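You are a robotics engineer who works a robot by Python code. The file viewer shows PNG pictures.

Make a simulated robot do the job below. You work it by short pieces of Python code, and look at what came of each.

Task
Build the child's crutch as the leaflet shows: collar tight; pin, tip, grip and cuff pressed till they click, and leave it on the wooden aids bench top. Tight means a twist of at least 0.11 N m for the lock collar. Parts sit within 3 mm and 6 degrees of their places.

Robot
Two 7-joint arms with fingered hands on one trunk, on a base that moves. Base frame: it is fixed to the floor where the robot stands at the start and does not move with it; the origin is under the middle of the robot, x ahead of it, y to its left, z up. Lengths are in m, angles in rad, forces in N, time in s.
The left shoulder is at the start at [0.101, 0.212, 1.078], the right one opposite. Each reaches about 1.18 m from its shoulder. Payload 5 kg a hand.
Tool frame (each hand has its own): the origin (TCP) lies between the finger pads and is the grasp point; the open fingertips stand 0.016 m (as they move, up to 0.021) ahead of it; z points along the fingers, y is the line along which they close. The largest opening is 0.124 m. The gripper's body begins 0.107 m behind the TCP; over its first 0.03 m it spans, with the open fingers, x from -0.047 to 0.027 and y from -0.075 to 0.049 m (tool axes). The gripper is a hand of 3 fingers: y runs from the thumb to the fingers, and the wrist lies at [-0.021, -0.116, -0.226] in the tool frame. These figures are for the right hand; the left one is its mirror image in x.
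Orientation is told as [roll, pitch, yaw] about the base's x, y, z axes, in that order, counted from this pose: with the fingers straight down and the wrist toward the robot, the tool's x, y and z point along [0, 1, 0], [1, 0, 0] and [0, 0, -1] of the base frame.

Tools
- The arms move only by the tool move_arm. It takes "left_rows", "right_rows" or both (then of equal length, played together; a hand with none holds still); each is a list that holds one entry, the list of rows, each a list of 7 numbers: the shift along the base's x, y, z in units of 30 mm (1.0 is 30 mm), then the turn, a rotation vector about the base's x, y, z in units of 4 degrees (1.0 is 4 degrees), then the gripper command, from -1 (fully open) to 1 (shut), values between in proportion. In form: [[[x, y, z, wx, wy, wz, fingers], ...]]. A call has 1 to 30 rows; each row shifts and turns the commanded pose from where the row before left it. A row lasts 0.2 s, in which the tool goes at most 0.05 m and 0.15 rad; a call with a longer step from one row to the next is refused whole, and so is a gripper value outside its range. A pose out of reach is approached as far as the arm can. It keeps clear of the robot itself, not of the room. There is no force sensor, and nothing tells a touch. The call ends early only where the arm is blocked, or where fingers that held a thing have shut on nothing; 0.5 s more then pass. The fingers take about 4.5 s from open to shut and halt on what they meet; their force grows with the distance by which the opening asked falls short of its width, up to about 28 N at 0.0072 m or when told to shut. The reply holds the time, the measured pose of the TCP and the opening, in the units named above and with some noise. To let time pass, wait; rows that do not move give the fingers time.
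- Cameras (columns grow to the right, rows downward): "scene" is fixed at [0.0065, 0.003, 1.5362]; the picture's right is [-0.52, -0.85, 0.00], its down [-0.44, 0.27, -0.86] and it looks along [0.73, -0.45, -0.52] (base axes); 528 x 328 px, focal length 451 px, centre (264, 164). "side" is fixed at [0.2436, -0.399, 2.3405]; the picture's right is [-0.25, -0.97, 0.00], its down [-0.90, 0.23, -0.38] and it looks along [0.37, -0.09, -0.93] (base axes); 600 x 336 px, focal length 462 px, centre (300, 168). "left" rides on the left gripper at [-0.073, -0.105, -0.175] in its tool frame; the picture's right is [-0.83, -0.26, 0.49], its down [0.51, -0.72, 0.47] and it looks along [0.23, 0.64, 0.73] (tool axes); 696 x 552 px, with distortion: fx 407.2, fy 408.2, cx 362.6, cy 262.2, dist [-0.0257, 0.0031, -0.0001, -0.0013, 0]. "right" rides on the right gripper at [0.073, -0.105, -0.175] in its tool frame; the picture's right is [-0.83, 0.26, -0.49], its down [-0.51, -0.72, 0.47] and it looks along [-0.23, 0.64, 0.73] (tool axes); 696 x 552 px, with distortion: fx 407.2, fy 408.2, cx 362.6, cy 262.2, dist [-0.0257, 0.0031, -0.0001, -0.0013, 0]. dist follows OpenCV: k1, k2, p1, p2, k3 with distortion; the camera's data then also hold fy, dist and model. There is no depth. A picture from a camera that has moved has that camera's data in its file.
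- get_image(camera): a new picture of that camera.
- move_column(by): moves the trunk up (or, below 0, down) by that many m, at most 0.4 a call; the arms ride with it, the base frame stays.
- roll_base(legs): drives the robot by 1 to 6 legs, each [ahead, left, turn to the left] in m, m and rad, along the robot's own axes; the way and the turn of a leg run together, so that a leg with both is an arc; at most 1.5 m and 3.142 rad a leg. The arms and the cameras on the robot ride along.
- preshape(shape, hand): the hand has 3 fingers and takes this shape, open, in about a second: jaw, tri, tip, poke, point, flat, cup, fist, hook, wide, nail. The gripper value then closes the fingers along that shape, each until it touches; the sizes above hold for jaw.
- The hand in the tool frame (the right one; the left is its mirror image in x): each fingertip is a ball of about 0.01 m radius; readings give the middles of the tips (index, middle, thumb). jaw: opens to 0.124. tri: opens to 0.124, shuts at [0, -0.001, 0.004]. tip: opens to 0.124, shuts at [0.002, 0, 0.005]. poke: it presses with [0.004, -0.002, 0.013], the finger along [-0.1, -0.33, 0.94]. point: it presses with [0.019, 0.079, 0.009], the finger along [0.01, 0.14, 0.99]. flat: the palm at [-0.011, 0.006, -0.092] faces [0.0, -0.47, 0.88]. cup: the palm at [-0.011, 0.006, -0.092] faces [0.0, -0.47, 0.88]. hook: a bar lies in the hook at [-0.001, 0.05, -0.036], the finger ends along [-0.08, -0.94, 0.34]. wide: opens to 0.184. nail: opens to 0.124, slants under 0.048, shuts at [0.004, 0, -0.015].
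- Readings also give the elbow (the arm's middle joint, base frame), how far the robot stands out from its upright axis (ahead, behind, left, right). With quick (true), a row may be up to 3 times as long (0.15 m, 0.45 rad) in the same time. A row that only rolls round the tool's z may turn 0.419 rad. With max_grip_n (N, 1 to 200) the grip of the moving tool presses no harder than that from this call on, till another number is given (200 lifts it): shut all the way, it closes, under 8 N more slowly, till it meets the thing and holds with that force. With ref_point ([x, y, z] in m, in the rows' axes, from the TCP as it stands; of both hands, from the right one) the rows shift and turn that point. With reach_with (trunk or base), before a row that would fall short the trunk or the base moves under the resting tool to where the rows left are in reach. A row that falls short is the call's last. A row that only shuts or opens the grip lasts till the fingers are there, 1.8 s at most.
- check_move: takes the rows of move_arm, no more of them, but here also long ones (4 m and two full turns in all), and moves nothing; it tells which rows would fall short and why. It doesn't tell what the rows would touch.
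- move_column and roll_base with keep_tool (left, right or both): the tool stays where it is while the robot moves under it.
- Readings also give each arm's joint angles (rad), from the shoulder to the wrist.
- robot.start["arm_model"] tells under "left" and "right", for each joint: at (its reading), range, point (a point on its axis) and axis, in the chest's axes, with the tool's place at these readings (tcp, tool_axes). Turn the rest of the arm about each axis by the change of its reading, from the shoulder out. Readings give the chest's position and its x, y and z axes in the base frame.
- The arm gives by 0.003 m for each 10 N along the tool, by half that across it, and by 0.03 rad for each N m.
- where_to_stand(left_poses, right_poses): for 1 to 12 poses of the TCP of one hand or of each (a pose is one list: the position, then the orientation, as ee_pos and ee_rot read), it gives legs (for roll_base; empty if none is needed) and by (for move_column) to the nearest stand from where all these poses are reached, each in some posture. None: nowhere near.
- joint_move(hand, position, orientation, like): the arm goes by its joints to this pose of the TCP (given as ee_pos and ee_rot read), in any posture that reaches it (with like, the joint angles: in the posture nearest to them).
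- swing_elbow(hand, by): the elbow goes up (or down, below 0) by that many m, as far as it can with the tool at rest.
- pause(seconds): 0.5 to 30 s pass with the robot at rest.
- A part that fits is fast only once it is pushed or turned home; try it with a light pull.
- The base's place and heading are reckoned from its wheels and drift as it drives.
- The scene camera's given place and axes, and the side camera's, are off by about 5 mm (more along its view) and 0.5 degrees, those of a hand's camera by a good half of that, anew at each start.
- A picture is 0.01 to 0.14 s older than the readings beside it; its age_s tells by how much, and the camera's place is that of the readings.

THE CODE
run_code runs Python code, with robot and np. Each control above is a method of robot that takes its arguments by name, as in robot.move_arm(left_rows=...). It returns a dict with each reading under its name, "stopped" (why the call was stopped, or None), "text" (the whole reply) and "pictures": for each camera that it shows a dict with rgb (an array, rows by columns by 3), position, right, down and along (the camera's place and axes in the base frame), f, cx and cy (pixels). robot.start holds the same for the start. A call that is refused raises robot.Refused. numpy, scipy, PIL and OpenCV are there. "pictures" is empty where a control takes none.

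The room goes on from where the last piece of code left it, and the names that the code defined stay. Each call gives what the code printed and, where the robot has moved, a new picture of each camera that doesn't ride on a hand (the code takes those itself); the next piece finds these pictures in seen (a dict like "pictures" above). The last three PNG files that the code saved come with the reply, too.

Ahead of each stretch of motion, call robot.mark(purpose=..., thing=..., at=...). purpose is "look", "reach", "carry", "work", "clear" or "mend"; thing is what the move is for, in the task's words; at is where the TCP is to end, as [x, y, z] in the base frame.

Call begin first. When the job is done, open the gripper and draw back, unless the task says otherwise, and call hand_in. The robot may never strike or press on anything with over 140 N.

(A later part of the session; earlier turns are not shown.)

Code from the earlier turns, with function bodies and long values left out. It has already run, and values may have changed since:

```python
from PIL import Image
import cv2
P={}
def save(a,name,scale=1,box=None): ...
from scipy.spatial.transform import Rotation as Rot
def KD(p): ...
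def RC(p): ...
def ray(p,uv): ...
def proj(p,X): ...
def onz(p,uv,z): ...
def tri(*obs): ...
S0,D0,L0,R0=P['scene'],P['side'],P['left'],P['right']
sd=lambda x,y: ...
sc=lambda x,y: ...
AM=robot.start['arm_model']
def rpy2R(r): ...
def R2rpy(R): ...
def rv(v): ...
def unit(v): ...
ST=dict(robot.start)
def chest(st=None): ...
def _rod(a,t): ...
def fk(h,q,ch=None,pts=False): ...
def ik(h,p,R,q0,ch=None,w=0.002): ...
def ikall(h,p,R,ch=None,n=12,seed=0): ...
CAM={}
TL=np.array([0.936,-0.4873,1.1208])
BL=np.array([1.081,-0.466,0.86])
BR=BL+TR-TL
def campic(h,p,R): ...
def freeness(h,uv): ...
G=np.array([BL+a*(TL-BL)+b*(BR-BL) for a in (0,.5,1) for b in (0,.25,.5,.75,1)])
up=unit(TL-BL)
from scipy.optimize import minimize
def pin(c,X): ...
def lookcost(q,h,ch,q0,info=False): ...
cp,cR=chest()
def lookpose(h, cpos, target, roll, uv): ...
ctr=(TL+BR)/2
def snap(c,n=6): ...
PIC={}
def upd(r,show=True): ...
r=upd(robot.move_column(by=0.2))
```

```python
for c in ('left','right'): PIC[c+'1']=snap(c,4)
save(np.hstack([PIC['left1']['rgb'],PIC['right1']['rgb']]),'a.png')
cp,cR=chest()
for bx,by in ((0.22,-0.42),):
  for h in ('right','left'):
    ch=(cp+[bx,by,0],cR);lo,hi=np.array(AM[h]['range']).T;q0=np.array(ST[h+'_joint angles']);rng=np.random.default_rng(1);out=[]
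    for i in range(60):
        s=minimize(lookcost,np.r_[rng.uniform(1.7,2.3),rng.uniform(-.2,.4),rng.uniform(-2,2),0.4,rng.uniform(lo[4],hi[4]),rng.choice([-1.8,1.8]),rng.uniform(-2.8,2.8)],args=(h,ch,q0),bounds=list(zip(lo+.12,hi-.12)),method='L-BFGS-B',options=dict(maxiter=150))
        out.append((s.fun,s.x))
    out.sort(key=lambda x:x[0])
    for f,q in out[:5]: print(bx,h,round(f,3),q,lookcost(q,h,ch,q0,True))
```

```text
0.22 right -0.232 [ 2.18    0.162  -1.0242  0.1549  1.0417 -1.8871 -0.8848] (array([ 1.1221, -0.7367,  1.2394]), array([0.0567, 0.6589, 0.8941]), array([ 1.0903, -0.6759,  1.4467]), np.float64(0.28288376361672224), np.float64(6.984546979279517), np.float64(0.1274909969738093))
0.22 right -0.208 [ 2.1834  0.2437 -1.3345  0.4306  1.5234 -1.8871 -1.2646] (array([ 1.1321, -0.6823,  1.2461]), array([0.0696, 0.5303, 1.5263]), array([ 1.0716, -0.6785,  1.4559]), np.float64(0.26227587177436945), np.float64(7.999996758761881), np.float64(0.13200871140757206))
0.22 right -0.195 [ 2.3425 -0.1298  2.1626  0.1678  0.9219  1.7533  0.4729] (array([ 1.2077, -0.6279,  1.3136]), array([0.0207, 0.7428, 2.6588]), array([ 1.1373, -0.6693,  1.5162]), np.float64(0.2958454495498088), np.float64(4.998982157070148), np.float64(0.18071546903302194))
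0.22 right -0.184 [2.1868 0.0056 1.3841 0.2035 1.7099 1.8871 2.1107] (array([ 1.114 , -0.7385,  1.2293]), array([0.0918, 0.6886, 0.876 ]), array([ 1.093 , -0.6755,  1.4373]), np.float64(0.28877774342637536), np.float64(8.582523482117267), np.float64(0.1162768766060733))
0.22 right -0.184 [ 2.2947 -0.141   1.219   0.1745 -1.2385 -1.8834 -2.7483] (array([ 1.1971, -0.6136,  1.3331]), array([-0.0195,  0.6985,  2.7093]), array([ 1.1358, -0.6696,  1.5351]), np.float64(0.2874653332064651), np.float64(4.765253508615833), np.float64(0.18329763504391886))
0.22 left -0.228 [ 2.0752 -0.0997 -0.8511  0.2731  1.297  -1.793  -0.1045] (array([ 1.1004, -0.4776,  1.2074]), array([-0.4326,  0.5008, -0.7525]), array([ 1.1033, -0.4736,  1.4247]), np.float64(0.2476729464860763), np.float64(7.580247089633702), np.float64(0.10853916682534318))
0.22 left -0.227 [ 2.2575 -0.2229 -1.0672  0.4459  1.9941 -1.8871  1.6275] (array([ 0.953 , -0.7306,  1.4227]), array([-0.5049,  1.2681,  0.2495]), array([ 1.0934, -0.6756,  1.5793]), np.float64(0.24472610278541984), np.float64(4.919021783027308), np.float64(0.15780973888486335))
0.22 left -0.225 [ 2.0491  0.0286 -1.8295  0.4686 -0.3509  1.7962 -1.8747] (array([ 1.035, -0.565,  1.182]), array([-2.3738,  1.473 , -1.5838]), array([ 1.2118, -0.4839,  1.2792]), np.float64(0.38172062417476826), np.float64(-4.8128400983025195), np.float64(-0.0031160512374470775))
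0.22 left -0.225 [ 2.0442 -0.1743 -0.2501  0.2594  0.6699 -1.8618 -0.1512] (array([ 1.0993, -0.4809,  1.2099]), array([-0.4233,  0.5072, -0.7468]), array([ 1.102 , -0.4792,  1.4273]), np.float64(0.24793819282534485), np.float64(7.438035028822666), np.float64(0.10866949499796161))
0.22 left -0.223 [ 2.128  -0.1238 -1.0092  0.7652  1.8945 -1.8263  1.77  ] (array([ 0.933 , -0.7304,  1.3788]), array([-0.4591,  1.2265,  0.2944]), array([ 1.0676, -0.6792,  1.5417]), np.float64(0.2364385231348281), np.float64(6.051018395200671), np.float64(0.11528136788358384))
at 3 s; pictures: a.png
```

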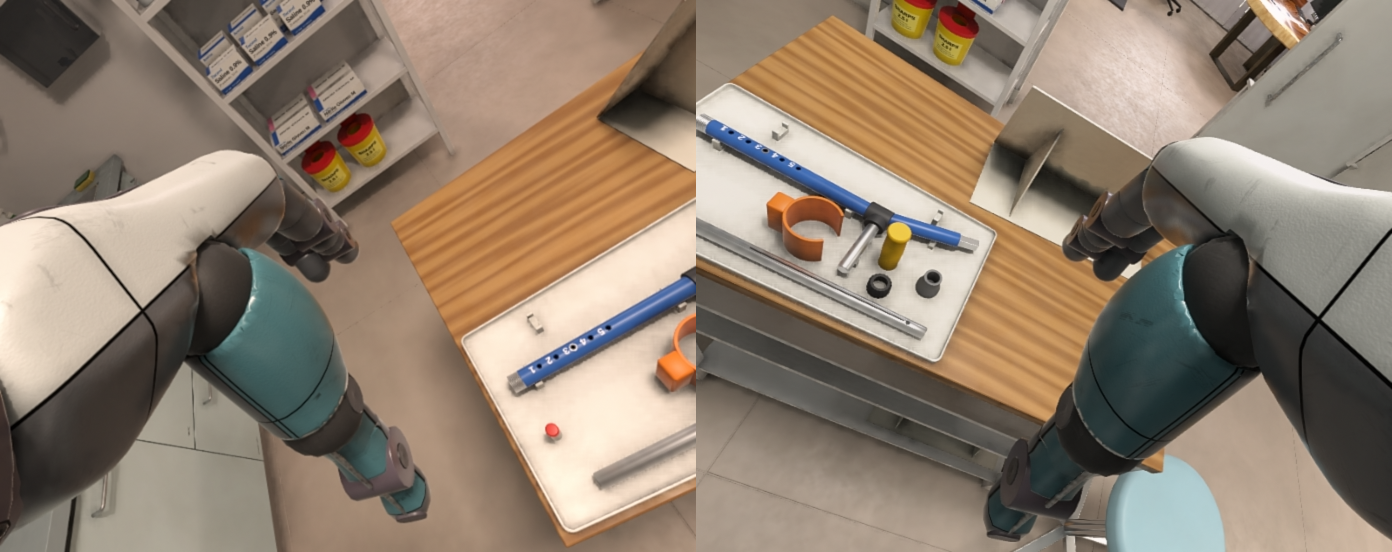

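```python
def chb(bx,by,th):
    Rz=rv([0,0,th]);return (Rz@cp+[bx,by,0],Rz@cR)
h='left'
for b in ((0.2,-0.5,-0.5),(0.2,-0.65,-0.5),(0.2,-0.55,-0.8)):
    ch=chb(*b);lo,hi=np.array(AM[h]['range']).T;q0=np.array(ST[h+'_joint angles']);rng=np.random.default_rng(1);out=[]
    for i in range(40):
        s=minimize(lookcost,np.r_[rng.uniform(1.7,2.3),rng.uniform(.2,.9),rng.uniform(-2,0),0.4,rng.uniform(lo[4],hi[4]),rng.choice([-1.8,-1.8,1.8]),rng.uniform(-2.8,2.8)],args=(h,ch,q0),bounds=list(zip(lo+.12,hi-.12)),method='L-BFGS-B',options=dict(maxiter=150))
        out.append((s.fun,s.x))
    out.sort(key=lambda x:x[0])
    for f,q in out[:4]: print(b,round(f,3),q,lookcost(q,h,ch,q0,True))
```

```text
(0.2, -0.5, -0.5) -0.305 [ 2.1718  0.3793 -1.3557  0.2378  1.5578 -1.8871 -0.2874] (array([ 1.1519, -0.5776,  1.224 ]), array([-0.2883,  0.6373, -0.8706]), array([ 1.1529, -0.6137,  1.4384]), np.float64(0.3286674363399706), np.float64(6.476091667979818), np.float64(0.1557436697559546))
(0.2, -0.5, -0.5) -0.305 [ 2.2503  0.3891 -1.874   0.3544  2.008  -1.8829 -0.1185] (array([ 1.1253, -0.5941,  1.2299]), array([-0.2487,  0.7608, -0.7684]), array([ 1.1431, -0.653 ,  1.4385]), np.float64(0.33123623442089556), np.float64(6.455613511771496), np.float64(0.1395107650477334))
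(0.2, -0.5, -0.5) -0.304 [ 2.1601  0.3825 -1.2507  0.2222  1.4719 -1.8871 -0.3155] (array([ 1.1563, -0.5711,  1.2221]), array([-0.3032,  0.6148, -0.8861]), array([ 1.156 , -0.6019,  1.4373]), np.float64(0.32803047161770016), np.float64(6.525574955458999), np.float64(0.1576919111509544))
(0.2, -0.5, -0.5) -0.303 [ 2.1454  0.3869 -1.1194  0.2085  1.3631 -1.8871 -0.3457] (array([ 1.1611, -0.5637,  1.2185]), array([-0.3198,  0.5902, -0.9021]), array([ 1.1595, -0.5884,  1.4345]), np.float64(0.3277082743359075), np.float64(6.661000771087318), np.float64(0.1591542509781446))
(0.2, -0.65, -0.5) -0.378 [-0.6288  2.4456  0.8849  1.036   2.4788 -1.8871  2.645 ] (array([ 1.0589, -0.7134,  1.2115]), array([0.5934, 0.4347, 2.2204]), array([ 1.2179, -0.6577,  1.3489]), np.float64(0.46209350855269005), np.float64(4.173808281380414), np.float64(0.008253559992795145))
(0.2, -0.65, -0.5) -0.305 [ 2.2347  0.4707 -1.9292  0.3095  2.103  -1.8871 -0.7651] (array([ 1.1525, -0.6488,  1.2083]), array([-0.3457,  0.5801, -1.3375]), array([ 1.1449, -0.6676,  1.4248]), np.float64(0.34352587559614123), np.float64(4.9808793827658455), np.float64(0.12586263003353906))
(0.2, -0.65, -0.5) -0.304 [ 2.2007  0.5468 -1.626   0.3106  1.8614 -1.8871 -0.6756] (array([ 1.1666, -0.6112,  1.2132]), array([-0.3407,  0.5289, -1.1975]), array([ 1.1567, -0.6208,  1.4302]), np.float64(0.337976423531388), np.float64(3.999972984254555), np.float64(0.1552439404785634))
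(0.2, -0.65, -0.5) -0.246 [ 2.2853  0.478  -2.1629  0.3715 -0.8282  1.8411  2.3704] (array([ 1.1491, -0.6499,  1.2087]), array([-0.3461,  0.5805, -1.3507]), array([ 1.1413, -0.6686,  1.4252]), np.float64(0.34019917481989637), np.float64(7.14876841706416), np.float64(0.12218488021675125))
(0.2, -0.55, -0.8) -0.351 [ 2.3454  0.7537 -2.2558  0.3592  2.2393 -1.8859 -0.3813] (array([ 1.1754, -0.6093,  1.2145]), array([-0.3359,  0.7534, -0.9747]), array([ 1.1942, -0.6611,  1.4248]), np.float64(0.38587311165467447), np.float64(6.363779543883938), np.float64(0.16464809825692825))
(0.2, -0.55, -0.8) -0.35 [ 2.3377  0.8113 -2.0558  0.4546  2.0607 -1.8871 -0.3064] (array([ 1.1718, -0.6091,  1.214 ]), array([-0.3218,  0.7523, -0.9572]), array([ 1.1891, -0.6619,  1.4242]), np.float64(0.3821525033639199), np.float64(5.900384226978531), np.float64(0.1621780869835898))
(0.2, -0.55, -0.8) -0.281 [ 2.3106  0.4111  1.9322  0.4544 -2.0595 -1.8871 -0.7636] (array([ 1.172 , -0.6091,  1.2159]), array([-0.3184,  0.7507, -0.9558]), array([ 1.1886, -0.6619,  1.4261]), np.float64(0.38060716781961884), np.float64(7.00000000047879), np.float64(0.16344355137205865))
(0.2, -0.55, -0.8) -0.281 [ 2.3086  0.4195  1.9337  0.434  -2.0557 -1.8871 -0.763 ] (array([ 1.1745, -0.6097,  1.2168]), array([-0.3136,  0.7433, -0.9619]), array([ 1.1892, -0.6618,  1.4274]), np.float64(0.3802536697013588), np.float64(6.999995888358853), np.float64(0.16618141935750208))
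at 3 s; pictures: none, as the robot has not moved
```

```python
def fkv(h,Q,ch):
    m=AM[h];N=len(Q);R=np.tile(ch[1],(N,1,1));t=np.tile(ch[0],(N,1));out=[]
    for i in range(7):
        out.append(R@m['pt'][i]+t);a=m['ax'][i];K=np.array([[0,-a[2],a[1]],[a[2],0,-a[0]],[-a[1],a[0],0]]);th=(Q[:,i]-m['at'][i])[:,None,None]
        Ri=np.eye(3)+np.sin(th)*K+(1-np.cos(th))*(K@K);ti=m['pt'][i]-Ri@m['pt'][i]
        t=np.einsum('nij,nj->ni',R,ti)+t;R=R@Ri
    return R@np.array(m['tcp'])+t,R@np.array(m['tool_axes']).T,np.stack(out,1)
nrm=unit(np.cross(up,BR-BL));nrm*=np.sign(nrm[0]);ee=unit(BR-BL)
def lcv(Q,h,ch,G,info=False):
    p,R,pts=fkv(h,Q,ch);c,M=CAM[h];cpos=p+R@c;A=np.einsum('ij,nkj->nik',M,R)
    d=G[None]-cpos[:,None];Y=np.einsum('nij,ngj->ngi',A,d);z=np.maximum(Y[...,2],.02)
    uv=np.stack([Y[...,0]/z*407+362,Y[...,1]/z*408+262],-1);fr=freeness(h,uv.reshape(-1,2)).reshape(len(Q),-1)
    res=0.407*(-d@nrm)/np.sum(d*d,-1)
    hp=np.stack([p+R@np.array(v) for v in [(0,.085,.01),(0,-.08,.01),(0,0,-.1),(0,-.06,-.15)]]+[pts[:,5],pts[:,6],cpos,(pts[:,5]+pts[:,4])/2,pts[:,5]*.75+pts[:,4]*.25,pts[:,4]],1)
    rad=np.array([.06,.06,.09,.09,.12,.1,.07,.12,.12,.12])
    a=np.clip((hp-BL)@up,0,.3);b=np.clip((hp-BL)@ee,0,.42);dist=np.linalg.norm(hp-(BL+a[...,None]*up+b[...,None]*ee),axis=-1)
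    dist=np.minimum(dist,hp[...,2]-0.86)
    if info: return p[0],R2rpy(R[0]),cpos[0],round(res.min(),2),round(res.mean(),2),round(fr.min()),round((dist-rad).min(),3)
    return -res.min(1)+2e-4*np.sum(np.minimum(fr-8,0)**2,1)+1000*np.sum(np.minimum(dist-rad,0)**2,1)
def cem(f,lo,hi,seed,N=400,it=150):
    rng=np.random.default_rng(seed);X=rng.uniform(lo,hi,(N*20,len(lo)));F=f(X);i=np.argsort(F)[:N];X=X[i];F=F[i]
    for k in range(it):
        b=X[np.argsort(F)[rng.integers(0,N//8,N)]];V=X+.6*(b-X)+.6*(X[rng.permutation(N)]-X[rng.permutation(N)]);V=np.clip(V,lo,hi);FV=f(V);m=FV<F;X[m]=V[m];F[m]=FV[m]
    i=np.argmin(F);return X[i],F[i]
Gs={'all':G,'Lhalf':np.array([BL+a*(TL-BL)+b*(BR-BL) for a in (0,.5,1) for b in (0,.25,.55)]),'Rhalf':np.array([BL+a*(TL-BL)+b*(BR-BL) for a in (0,.5,1) for b in (.45,.75,1)])}
for h,b in (('left',(0.22,-0.5,0)),('left',(0.2,-0.5,-0.6)),('right',(0.22,-0.25,0)),('right',(0.2,-0.3,0.6)),('right',(0.8,0.38,0))):
    ch=chb(*b);lo,hi=np.array(AM[h]['range']).T;lo=lo+.1;hi=hi-.1
    if b[0]<.5: lo[0]=1;hi[1]=1.4
    for k,g in Gs.items():
        q,f=min((cem(lambda Q:lcv(Q,h,ch,g),lo,hi,s,it=250) for s in range(2)),key=lambda x:x[1])
        print(h,b,k,round(f,2),q.round(2),*lcv(q[None],h,ch,g,True))
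```

```text
left (0.22, -0.5, 0) all -0.41 [ 2.33 -0.3  -2.39  0.33 -0.32  1.91 -0.72] [ 1.0433 -0.7143  1.2157] [0.4884 0.5783 2.1281] [ 1.1815 -0.655   1.3728] 0.41 0.7 6 -0.0
left (0.22, -0.5, 0) Lhalf -0.65 [ 2.11 -0.04 -2.42  0.32  2.76 -1.91  1.02] [ 1.0583 -0.5071  1.0912] [0.4578 1.1363 1.1074] [ 1.2184 -0.5111  1.2384] 0.65 1.0 5 -0.0
left (0.22, -0.5, 0) Rhalf -0.53 [ 2.02 -0.2  -1.82  0.16  2.33 -1.77  1.33] [ 1.0795 -0.6705  1.0953] [0.1671 1.1837 1.0719] [ 1.2222 -0.6247  1.2528] 0.53 0.9 7 -0.0
left (0.2, -0.5, -0.6) all -0.48 [ 2.47  0.49 -2.47  0.77  2.74 -1.91  2.59] [ 1.0743 -0.7094  1.2126] [0.6396 0.4184 2.2243] [ 1.24   -0.6545  1.3423] 0.49 0.76 2 0.021
left (0.2, -0.5, -0.6) Lhalf -0.79 [ 2.27  0.74 -2.47  0.74  2.61 -1.91  1.06] [ 1.0735 -0.5205  1.0832] [0.8747 1.145  1.363 ] [ 1.2534 -0.5522  1.2011] 0.8 1.05 5 -0.001
left (0.2, -0.5, -0.6) Rhalf -0.72 [ 2.11  0.47 -2.37  0.39  2.76 -1.91  1.16] [ 1.0981 -0.6889  1.081 ] [0.6928 1.194  1.2911] [ 1.2727 -0.6956  1.2103] 0.72 1.02 6 -0.001
right (0.22, -0.25, 0) all -0.41 [ 2.49  0.5  -2.47  0.79 -0.89  1.91 -1.49] [ 1.037  -0.6539  1.2098] [-0.4655  0.4874 -1.8602] [ 1.1854 -0.6623  1.3698] 0.42 0.71 6 -0.0
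right (0.22, -0.25, 0) Lhalf -0.58 [ 2.13  0.34 -2.18  0.31 -1.08  1.9  -2.89] [ 1.0582 -0.639   1.1006] [-0.3048  0.9585 -0.572 ] [ 1.1748 -0.5681  1.2711] 0.58 0.98 6 0.006
right (0.22, -0.25, 0) Rhalf -0.5 [ 2.15  0.17 -2.43  0.41 -1.26  1.9  -0.3 ] [ 1.1443 -0.6383  1.0782] [ 0.3485  0.0288 -2.6696] [ 1.2368 -0.6003  1.2723] 0.51 0.83 2 0.006
right (0.2, -0.3, 0.6) all -0.53 [ 2.58  0.51  2.29  0.89  0.    1.91 -1.66] [ 1.0589 -0.6311  1.1813] [-0.6266  0.1082 -2.1657] [ 1.2464 -0.6447  1.2925] 0.53 0.84 5 -0.0
right (0.2, -0.3, 0.6) Lhalf -0.75 [ 2.19  0.68  2.32  0.46 -2.76 -1.91 -0.13] [ 1.0844 -0.6393  1.0787] [-0.6255  1.152  -0.7949] [ 1.235  -0.5604  1.2157] 0.76 1.05 6 -0.001
right (0.2, -0.3, 0.6) Rhalf -0.67 [ 2.    0.46  1.99  0.49 -2.76 -1.91  2.3 ] [ 1.1535 -0.6436  1.0222] [ 0.1831 -0.2877 -2.6444] [ 1.3078 -0.605   1.1718] 0.67 0.91 4 -0.001
right (0.8, 0.38, 0) all -0.65 [ 2.05  0.77  1.57  0.3  -2.76 -1.91  0.8 ] [ 1.2131 -0.5704  1.168 ] [-0.8183 -0.2124 -2.3071] [ 1.4244 -0.6038  1.2119] 0.66 0.77 4 0.137
right (0.8, 0.38, 0) Lhalf -0.92 [ 1.91  0.35  1.78  1.14  0.54  1.5  -0.8 ] [ 1.1679 -0.5056  0.9969] [ 0.5076 -0.2568  2.7021] [ 1.3131 -0.5494  1.154 ] 0.92 1.01 5 0.02
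right (0.8, 0.38, 0) Rhalf -0.88 [-1.05  2.12 -0.03  0.32 -1.07  1.75 -1.05] [ 1.1554 -0.6753  1.0317] [ 0.1065 -0.4405 -3.0268] [ 1.3339 -0.7089  1.1529] 0.89 1.01 5 0.005
at 3 s; pictures: none, as the robot has not moved
```

```python
robot.mark(purpose='look',thing='leaflet',at=[0.72,-0.9,1.29])
r=upd(robot.roll_base(legs=[[0.07,-0.138,-0.55]]))
for c in ('left','right'): PIC[c+'2']=snap(c,3)
save(np.hstack([PIC['left2']['rgb'],PIC['right2']['rgb']]),'a.png')
```

```text
t: 5.5
left_ee_pos: [0.5519, -0.5669, 1.2876]
left_ee_rot: [0.0, 0.002, -0.554]
left_gripper_width: 0.1238
left_shape: jaw
left_fingertips: [[-0.0083, 0.0713, 0.0046], [0.0155, 0.0718, 0.0048], [-0.0004, -0.072, 0.0017]]
left_joint angles: [1.972, 0.295, -1.019, 1.871, 1.011, -2.009, 1.267]
left_elbow: [0.6481, -0.1538, 1.2869]
right_ee_pos: [0.109, -0.8878, 1.2999]
right_ee_rot: [0.001, 0.0, -0.553]
right_gripper_width: 0.1237
right_shape: jaw
right_fingertips: [[0.0096, 0.0711, 0.0038], [-0.0164, 0.0716, 0.0044], [0.0005, -0.0719, 0.0022]]
right_joint angles: [0.522, 1.26, 0.829, 2.042, 1.447, -1.925, 0.253]
right_elbow: [-0.2419, -0.7756, 1.1578]
trunk travel left (down, up): [-0.468, 0.096]
robot x, y, heading: [0.0296, -0.15, -0.55]
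stands out: [0.759, 0.26, 0.405, 0.754]
chest position: [0.0677, -0.1747, 1.2851]
chest axes: [[0.7783, -0.4806, -0.4041], [0.5253, 0.8509, -0.0002], [0.3439, -0.2121, 0.9147]]
at 5 s; pictures: scene, side, a.png
```

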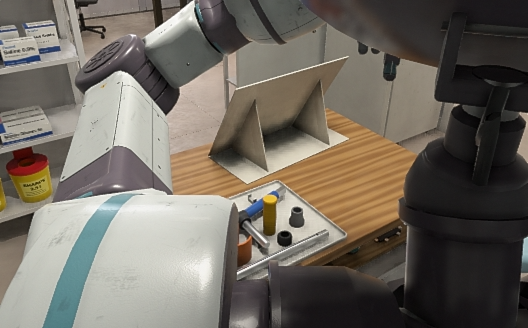

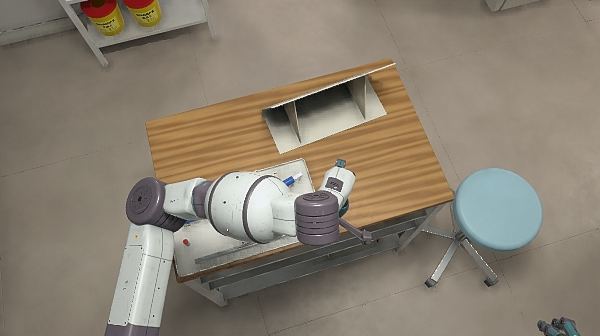

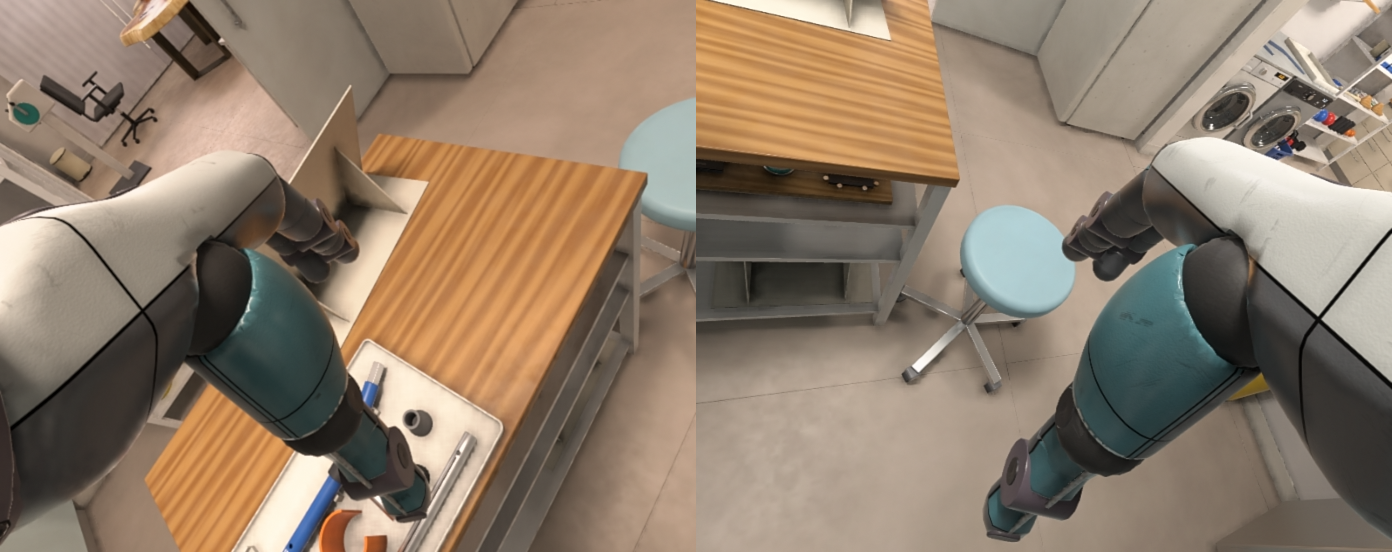

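```python
p=PIC['right2']
for uv in [(0,551),(200,551),(400,551),(520,533),(585,500),(530,400),(213,378),(296,388)]: print(uv,onz(p,uv,0))
```

```text
(0, 551) [ 0.0383 -0.5751  0.    ]
(200, 551) [-0.0831 -1.0354  0.    ]
(400, 551) [-0.2686 -1.7057  0.    ]
(520, 533) [-0.378 -2.321  0.   ]
(585, 500) [-0.3748 -2.8368  0.    ]
(530, 400) [ 0.1351 -2.7013  0.    ]
(213, 378) [ 0.4138 -1.1028  0.    ]
(296, 388) [ 0.3468 -1.4025  0.    ]
at 5 s; pictures: none, as the robot has not moved
```

```python
def leg_to(x,y,th):
    x0,y0,t0=ST['robot x, y, heading'];d=rv([0,0,-t0])[:2,:2]@np.array([x-x0,y-y0]);a=th-t0
    if abs(a)>1e-3:
        V=np.array([[np.sin(a),-(1-np.cos(a))],[1-np.cos(a),np.sin(a)]])/a;d=np.linalg.solve(V,d)
    return [float(d[0]),float(d[1]),float(a)]
robot.mark(purpose='look',thing='leaflet',at=[0.63,-0.92,1.29])
r=upd(robot.roll_base(legs=[leg_to(0.12,-0.5,-0.55)]))
```

```text
t: 8.8
left_ee_pos: [0.6386, -0.9225, 1.2875]
left_ee_rot: [0.0, 0.004, -0.558]
left_gripper_width: 0.1238
left_shape: jaw
left_fingertips: [[-0.0083, 0.0713, 0.0046], [0.0155, 0.0718, 0.0048], [-0.0004, -0.072, 0.0017]]
left_joint angles: [1.97, 0.295, -1.019, 1.871, 1.011, -2.009, 1.267]
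left_elbow: [0.7356, -0.511, 1.2863]
right_ee_pos: [0.1958, -1.2408, 1.2992]
right_ee_rot: [0.001, -0.001, -0.557]
right_gripper_width: 0.1237
right_shape: jaw
right_fingertips: [[0.0096, 0.0711, 0.0038], [-0.0164, 0.0716, 0.0044], [0.0005, -0.0719, 0.0022]]
right_joint angles: [0.522, 1.26, 0.829, 2.042, 1.447, -1.925, 0.253]
right_elbow: [-0.1518, -1.1294, 1.1607]
trunk travel left (down, up): [-0.468, 0.096]
robot x, y, heading: [0.1165, -0.4989, -0.555]
stands out: [0.759, 0.26, 0.404, 0.755]
chest position: [0.1547, -0.5269, 1.2832]
chest axes: [[0.7771, -0.4824, -0.4042], [0.5275, 0.8495, 0.0003], [0.3433, -0.2135, 0.9147]]
at 9 s; pictures: scene, side
```

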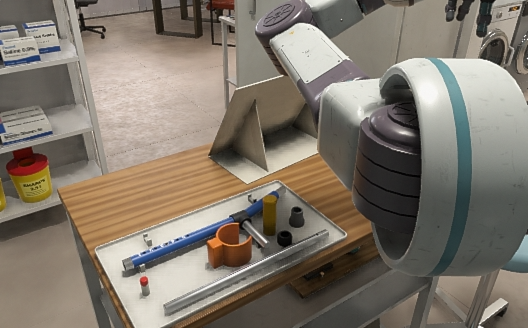

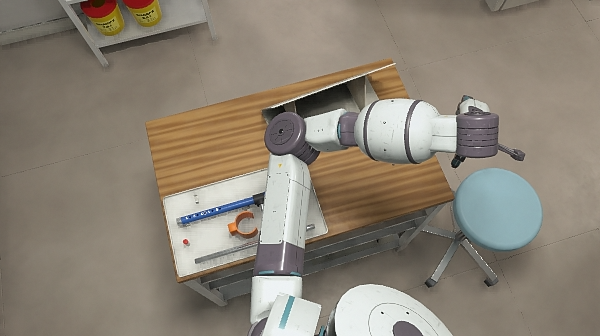

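```python
PIC['side3']=snap('side',3);PIC['scene3']=snap('scene',6)
def view(p,name,box=None,scale=4,pts=(),lines=(),gain=1,grid=True):
    a=np.clip(np.asarray(p['rgb'],float),0,255)
    if gain!=1: a=255*(a/255)**(1/gain)
    a=a.astype(np.uint8);box=box or (0,0,a.shape[1],a.shape[0]);box=[int(b) for b in box]
    im=np.array(Image.fromarray(a).crop(box).resize((int((box[2]-box[0])*scale),int((box[3]-box[1])*scale)),Image.BICUBIC))
    T=lambda uv:((np.atleast_2d(uv)+0.5-box[:2])*scale-0.5)
    for X in pts:
        u=T(proj(p,X) if len(X)==3 else np.array(X))[0]
        if np.all(np.abs(u)<1e4): cv2.drawMarker(im,(int(round(u[0])),int(round(u[1]))),(0,255,0),cv2.MARKER_CROSS,9,1)
    for L in lines:
        u=T(proj(p,np.array(L)));cv2.polylines(im,[np.round(np.clip(u,-1e4,1e4)*16).astype(np.int32)],False,(255,0,255),1,cv2.LINE_AA,4)
    if grid:
        st=10 if scale>=6 else 20 if scale>=3 else 50
        for x in range((box[0]//st+1)*st,box[2],st):
            u=int(T((x,0))[0,0]);cv2.line(im,(u,0),(u,8),(255,0,0),1);cv2.putText(im,str(x),(u-12,20),0,.4,(255,0,0),1,cv2.LINE_AA)
        for y in range((box[1]//st+1)*st,box[3],st):
            v=int(T((0,y))[0,1]);cv2.line(im,(0,v),(8,v),(255,0,0),1);cv2.putText(im,str(y),(10,v+4),0,.4,(255,0,0),1,cv2.LINE_AA)
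    if name: Image.fromarray(im).save(name)
    return im
b=np.array([0.1165,-0.4989,0]);Rz=rv([0,0,-.555])
sq=[b+Rz@np.array([x,y,0.25]) for x,y in [(.26,.26),(.26,-.26),(-.26,-.26),(-.26,.26),(.26,.26)]]
circ=[b+[.26*np.cos(t),.26*np.sin(t),.25] for t in np.linspace(0,6.3,50)]
view(PIC['side3'],'a.png',(220,230,440,336),6,lines=[sq,circ],gain=1.4)
```

```text
at 9 s; pictures: a.png
```

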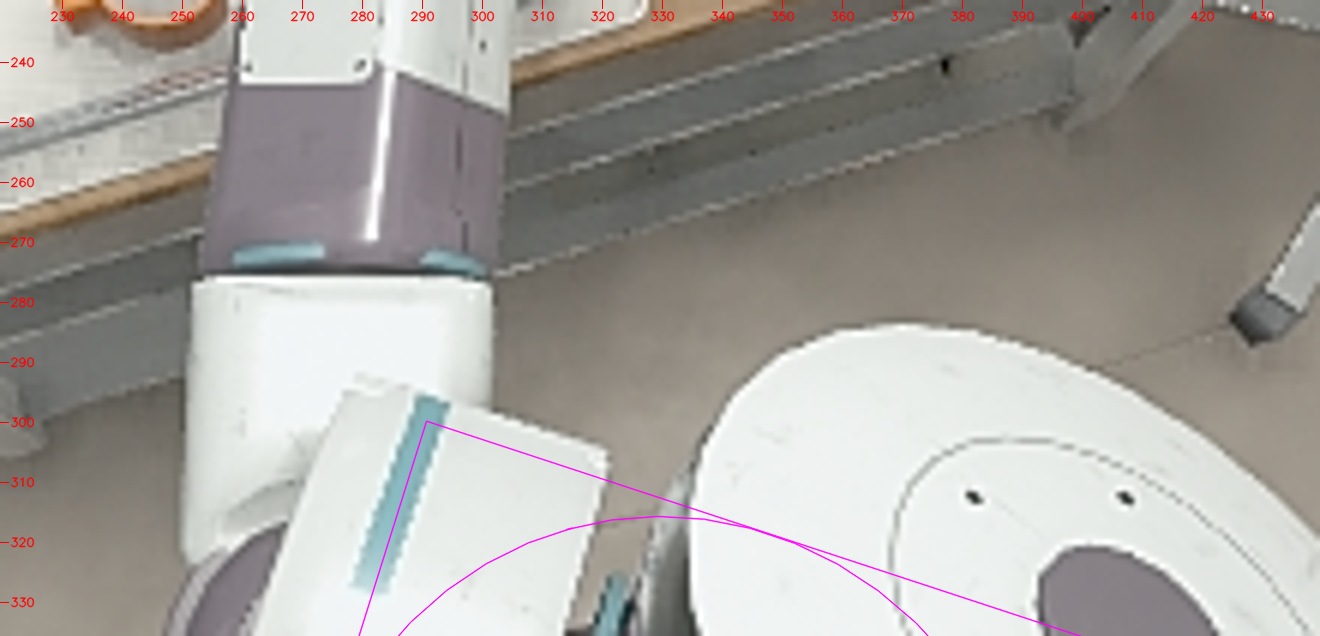

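```python
robot.mark(purpose='look',thing='leaflet',at=[0.71,-0.92,1.29])
r=upd(robot.roll_base(legs=[leg_to(0.187,-0.5,-0.555)]),False);print(r['stopped'],ST['robot x, y, heading'])
h='left';ch=chest();lo,hi=np.array(AM[h]['range']).T;lo=lo+.15;hi=hi-.15;lo[0]=1;hi[1]=1.4;hi[2]=0;lo[4]=0;hi[5]=0;lo[6]=0.5
def f(Q):
    p,R,pts=fkv(h,Q,ch);return lcv(Q,h,ch,G)+300*np.minimum(p[:,2]-1.225,0)**2
q,fv=cem(f,lo,hi,0,it=250);print(q,*lcv(q[None],h,ch,G,True))
q0=np.array(ST['left_joint angles'])
for s in np.linspace(0,1,11): print(round(s,1),*lcv((q0+(q-q0)*s)[None],h,ch,G,True))
qlook=q
```

```text
None [0.1877, -0.5058, -0.552]
[ 2.4746  0.4576 -2.4156  0.7751  2.6904 -1.8571  2.5468] [ 1.0665 -0.7127  1.2242] [0.5945 0.4974 2.1757] [ 1.223  -0.657   1.3645] 0.45 0.72 6 0.022
0.0 [ 0.7094 -0.9226  1.2891] [ 0.0005  0.0028 -0.555 ] [ 0.5809 -0.9318  1.4642] -0.27 -0.16 -92 0.185
0.1 [ 0.7221 -0.9211  1.2432] [ 0.0467  0.1787 -0.4106] [ 0.6221 -0.9686  1.4303] -0.3 -0.17 -77 0.165
0.2 [ 0.7407 -0.9113  1.2048] [ 0.1163  0.3275 -0.2116] [ 0.6755 -0.9947  1.3948] -0.33 -0.17 -82 0.126
0.3 [ 0.7648 -0.896   1.1751] [0.2097 0.439  0.0398] [ 0.7403 -1.0072  1.3603] -0.35 -0.16 -111 0.094
0.4 [ 0.7941 -0.8773  1.1544] [0.3173 0.5067 0.3329] [ 0.8141 -1.004   1.33  ] -0.31 -0.11 -86 0.068
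0.5 [ 0.8288 -0.8566  1.1428] [0.4207 0.5323 0.6495] [ 0.8937 -0.9834  1.307 ] -0.04 -0.01 -54 0.044
0.6 [ 0.8686 -0.8341  1.1401] [0.5021 0.5268 0.9705] [ 0.9747 -0.9452  1.294 ] 0.06 0.2 -68 0.017
0.7 [ 0.9136 -0.8094  1.1465] [0.5534 0.5067 1.2848] [ 1.0524 -0.8906  1.2929] 0.15 0.5 -64 -0.011
0.8 [ 0.9627 -0.7817  1.1623] [0.578  0.4883 1.5895] [ 1.1221 -0.822   1.3045] 0.26 0.7 -120 -0.047
0.9 [ 1.0144 -0.7498  1.1881] [0.5869 0.4834 1.8857] [ 1.18   -0.7427  1.3288] 0.37 0.75 -71 -0.029
1.0 [ 1.0665 -0.7127  1.2242] [0.5945 0.4974 2.1757] [ 1.223  -0.657   1.3645] 0.45 0.72 6 0.022
at 10 s; pictures: scene, side
```

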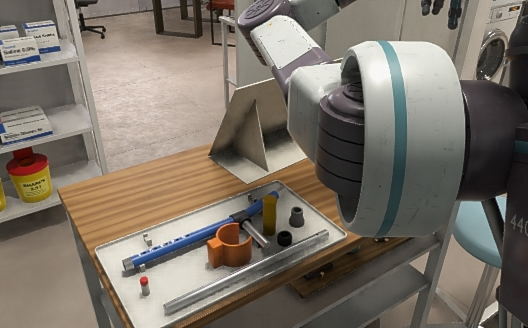

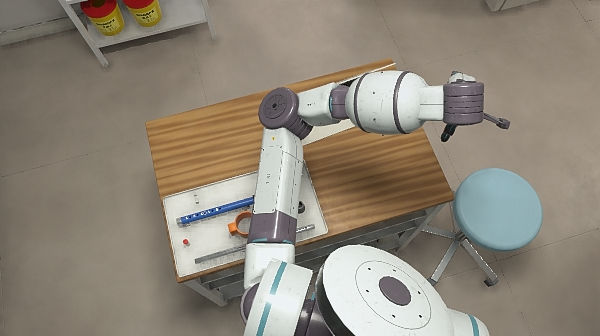

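```python
GR={'left':-1.,'right':-1.}
def pose(h): return np.array(ST[h+'_ee_pos'],float),rpy2R(ST[h+'_ee_rot'])
def logR(R): return Rot.from_matrix(R).as_rotvec()
def torows(start,poses,g):
    rows=[];p0,R0=start
    if np.isscalar(g): g=[g]*len(poses)
    for (p,R),gg in zip(poses,g):
        rows.append([float(v) for v in np.r_[(p-p0)/0.03,logR(R@R0.T)/np.radians(4),gg]]);p0,R0=p,R
    return rows
Q=[]
for s in np.linspace(0,1,26)[1:]:
    qq=q0+(qlook-q0)*s;qq[0]+=0.17*np.sin(np.pi*s)**.8 if s<1 else 0;Q.append(qq)
for qq in Q[::2]: print(*lcv(qq[None],'left',chest(),G,True))
rows=torows(pose('left'),[fk('left',qq) for qq in Q],-1.)
print(np.linalg.norm(np.array(rows)[:,:3],axis=1).max()*.03,np.linalg.norm(np.array(rows)[:,3:6],axis=1).max()*.0698)
print(robot.check_move(left_rows=[rows])['text'])
```

```text
[ 0.7136 -0.9232  1.2895] [ 0.0148  0.0434 -0.5039] [ 0.5908 -0.9445  1.4676] -0.26 -0.16 -63 0.198
[ 0.7265 -0.9204  1.2818] [ 0.0448  0.1357 -0.3776] [ 0.6208 -0.968   1.4658] -0.25 -0.14 -72 0.181
[ 0.7442 -0.9135  1.2742] [ 0.078   0.2227 -0.222 ] [ 0.6611 -0.9858  1.4617] -0.23 -0.12 -77 0.154
[ 0.7656 -0.9032  1.2681] [ 0.1152  0.3008 -0.0406] [ 0.7105 -0.996   1.4568] -0.18 -0.09 -80 0.127
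[ 0.7902 -0.8904  1.2634] [0.157  0.3692 0.1633] [ 0.7676 -0.9973  1.4514] -0.11 -0.05 -95 0.102
[ 0.8176 -0.8756  1.2599] [0.2041 0.4276 0.3863] [ 0.8303 -0.9884  1.4453] 0.0 0.01 -94 0.078
[ 0.8474 -0.8591  1.2569] [0.2567 0.4755 0.6254] [ 0.8962 -0.9686  1.4383] 0.04 0.09 -56 0.058
[ 0.8796 -0.8409  1.254 ] [0.3147 0.5118 0.8773] [ 0.9627 -0.9378  1.4301] 0.09 0.21 -29 0.04
[ 0.9141 -0.8207  1.2509] [0.3764 0.5355 1.138 ] [ 1.0271 -0.8965  1.4205] 0.14 0.34 -1 0.025
[ 0.9506 -0.7982  1.2473] [0.4387 0.5459 1.403 ] [ 1.0871 -0.8457  1.4097] 0.21 0.48 -9 0.015
[ 0.9887 -0.7729  1.2431] [0.4975 0.5433 1.6669] [ 1.1405 -0.7873  1.3981] 0.28 0.59 -33 0.011
[ 1.0277 -0.7445  1.2378] [0.5493 0.529  1.9253] [ 1.1859 -0.7234  1.3855] 0.36 0.67 -18 0.015
[ 1.0665 -0.7127  1.2242] [0.5945 0.4974 2.1757] [ 1.223  -0.657   1.3645] 0.45 0.72 6 0.022
0.0270096022128361 0.11963559788198623
every row is in reach
left fingertips at the last pose, as now bent (base frame): [[1.039, -0.663, 1.182], [1.018, -0.669, 1.194], [1.104, -0.767, 1.256]]
at 10 s; pictures: scene, side
```

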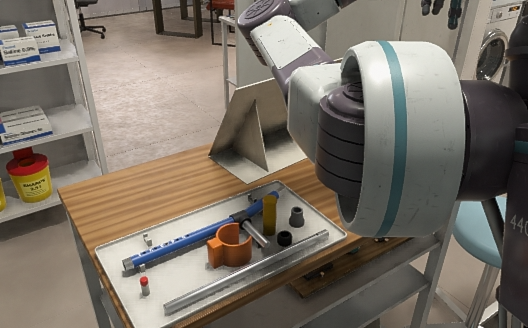

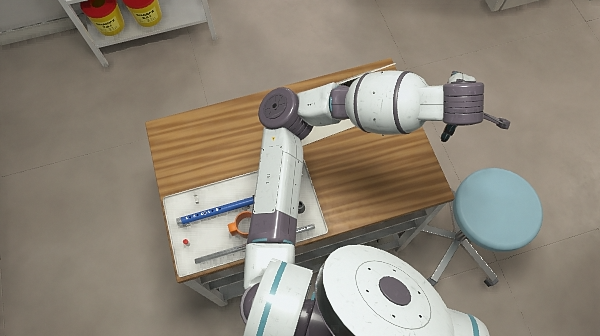

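```python
robot.mark(purpose='look',thing='leaflet',at=[1.066,-0.713,1.224])
r=upd(robot.move_arm(left_rows=[rows]))
PIC['leaf']=snap('left',10)
save(PIC['leaf']['rgb'],'a.png',2)
```

```text
t: 15.9
left_ee_pos: [1.0687, -0.7136, 1.223]
left_ee_rot: [0.599, 0.499, 2.176]
left_gripper_width: 0.1238
left_shape: jaw
left_fingertips: [[-0.0083, 0.0713, 0.0046], [0.0155, 0.0718, 0.0048], [-0.0004, -0.072, 0.0017]]
left_joint angles: [2.344, 0.539, -1.979, 0.764, 2.368, -1.951, 2.676]
left_elbow: [0.8125, -0.3869, 1.4127]
right_ee_pos: [0.2667, -1.2417, 1.3011]
right_ee_rot: [0.001, -0.003, -0.555]
right_gripper_width: 0.1238
right_shape: jaw
right_fingertips: [[0.0096, 0.0711, 0.0038], [-0.0164, 0.0716, 0.0044], [0.0005, -0.0719, 0.0022]]
right_joint angles: [0.525, 1.264, 0.831, 2.042, 1.45, -1.925, 0.253]
right_elbow: [-0.084, -1.132, 1.1589]
left joints allow a turn about the tool's z of: [4.887, -0.175]
trunk travel left (down, up): [-0.468, 0.096]
robot x, y, heading: [0.1877, -0.5057, -0.552]
stands out: [0.988, 0.26, 0.527, 0.754]
chest position: [0.2271, -0.5278, 1.2822]
chest axes: [[0.7761, -0.4819, -0.4068], [0.5273, 0.8497, -0.0006], [0.3459, -0.214, 0.9135]]
at 16 s; pictures: scene, side, a.png
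```

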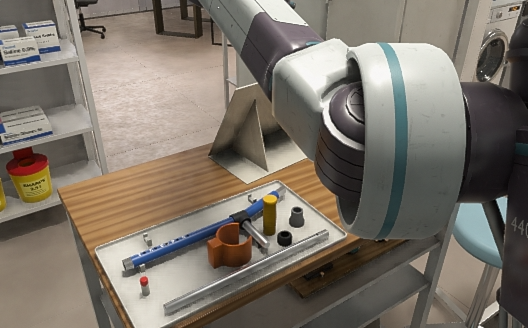

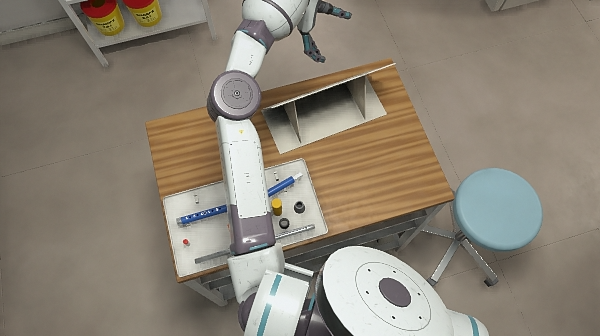

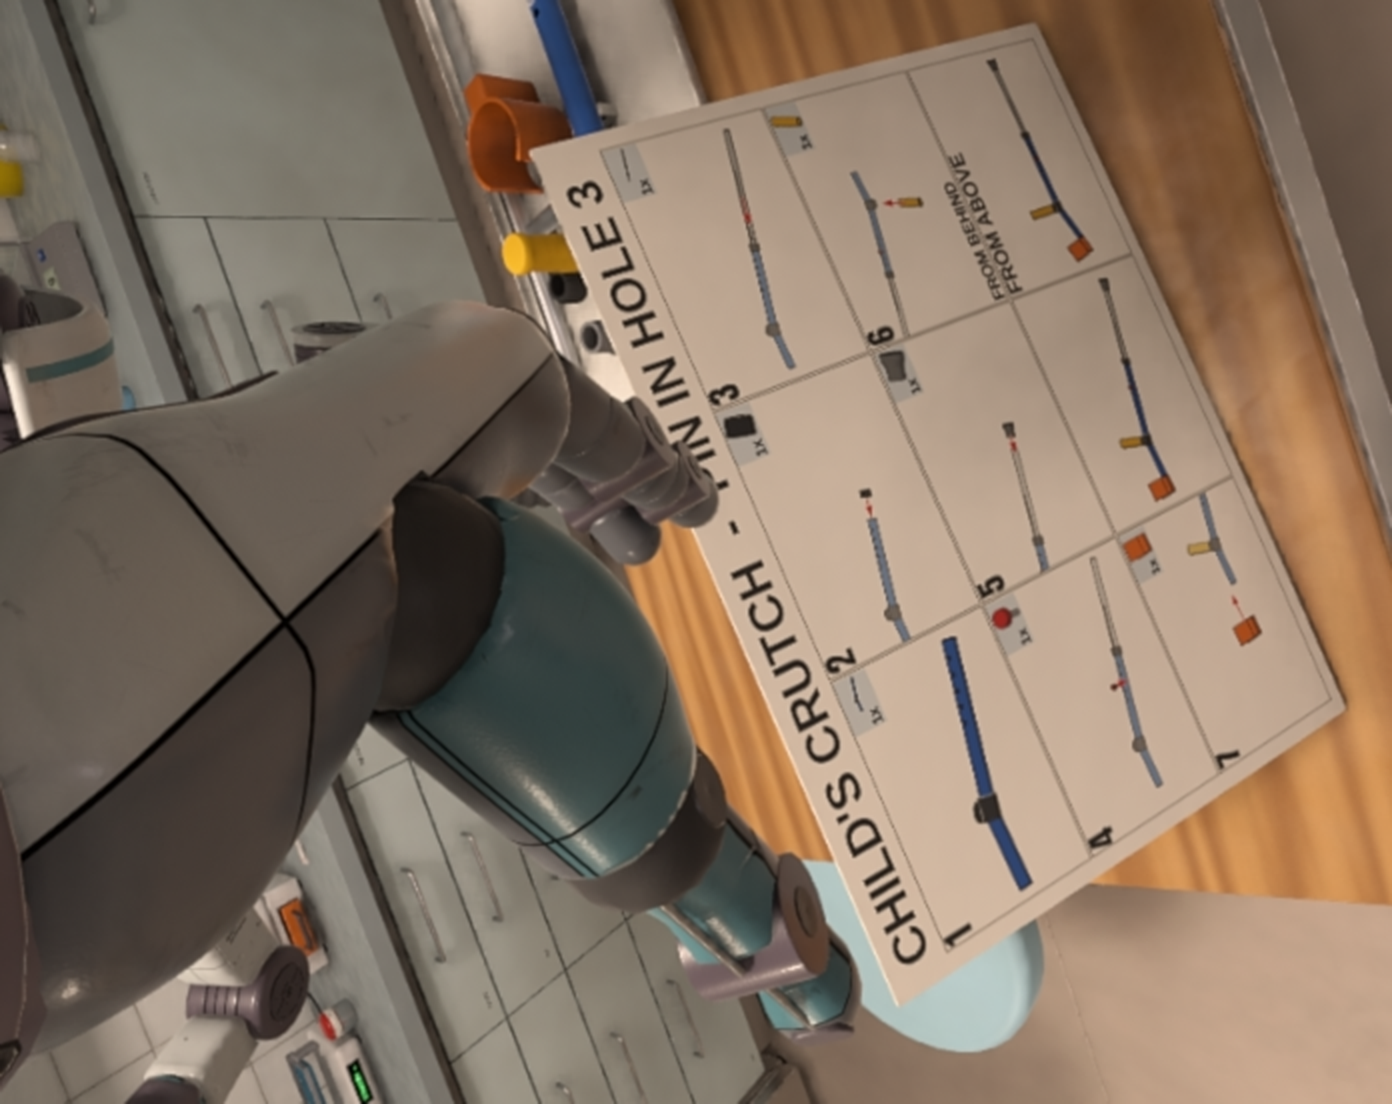

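```python
src=np.float32([[897,1006],[529,150],[1036,22],[1347,710]])/2;dst=np.float32([[0,0],[2520,0],[2520,1782],[0,1782]])
W=cv2.warpPerspective(PIC['leaf']['rgb'].astype(np.float32),cv2.getPerspectiveTransform(src,dst),(2520,1782),flags=cv2.INTER_CUBIC)
W=np.clip(W/np.median(W.reshape(-1,3),0)*225,0,255)
save(W,'a.png',0.6);save(W,'b.png',0.9,(840,1150,2520,1782));save(W,'c.png',0.9,(0,150,1680,1250))
```

```text
at 16 s; pictures: a.png, b.png, c.png
```

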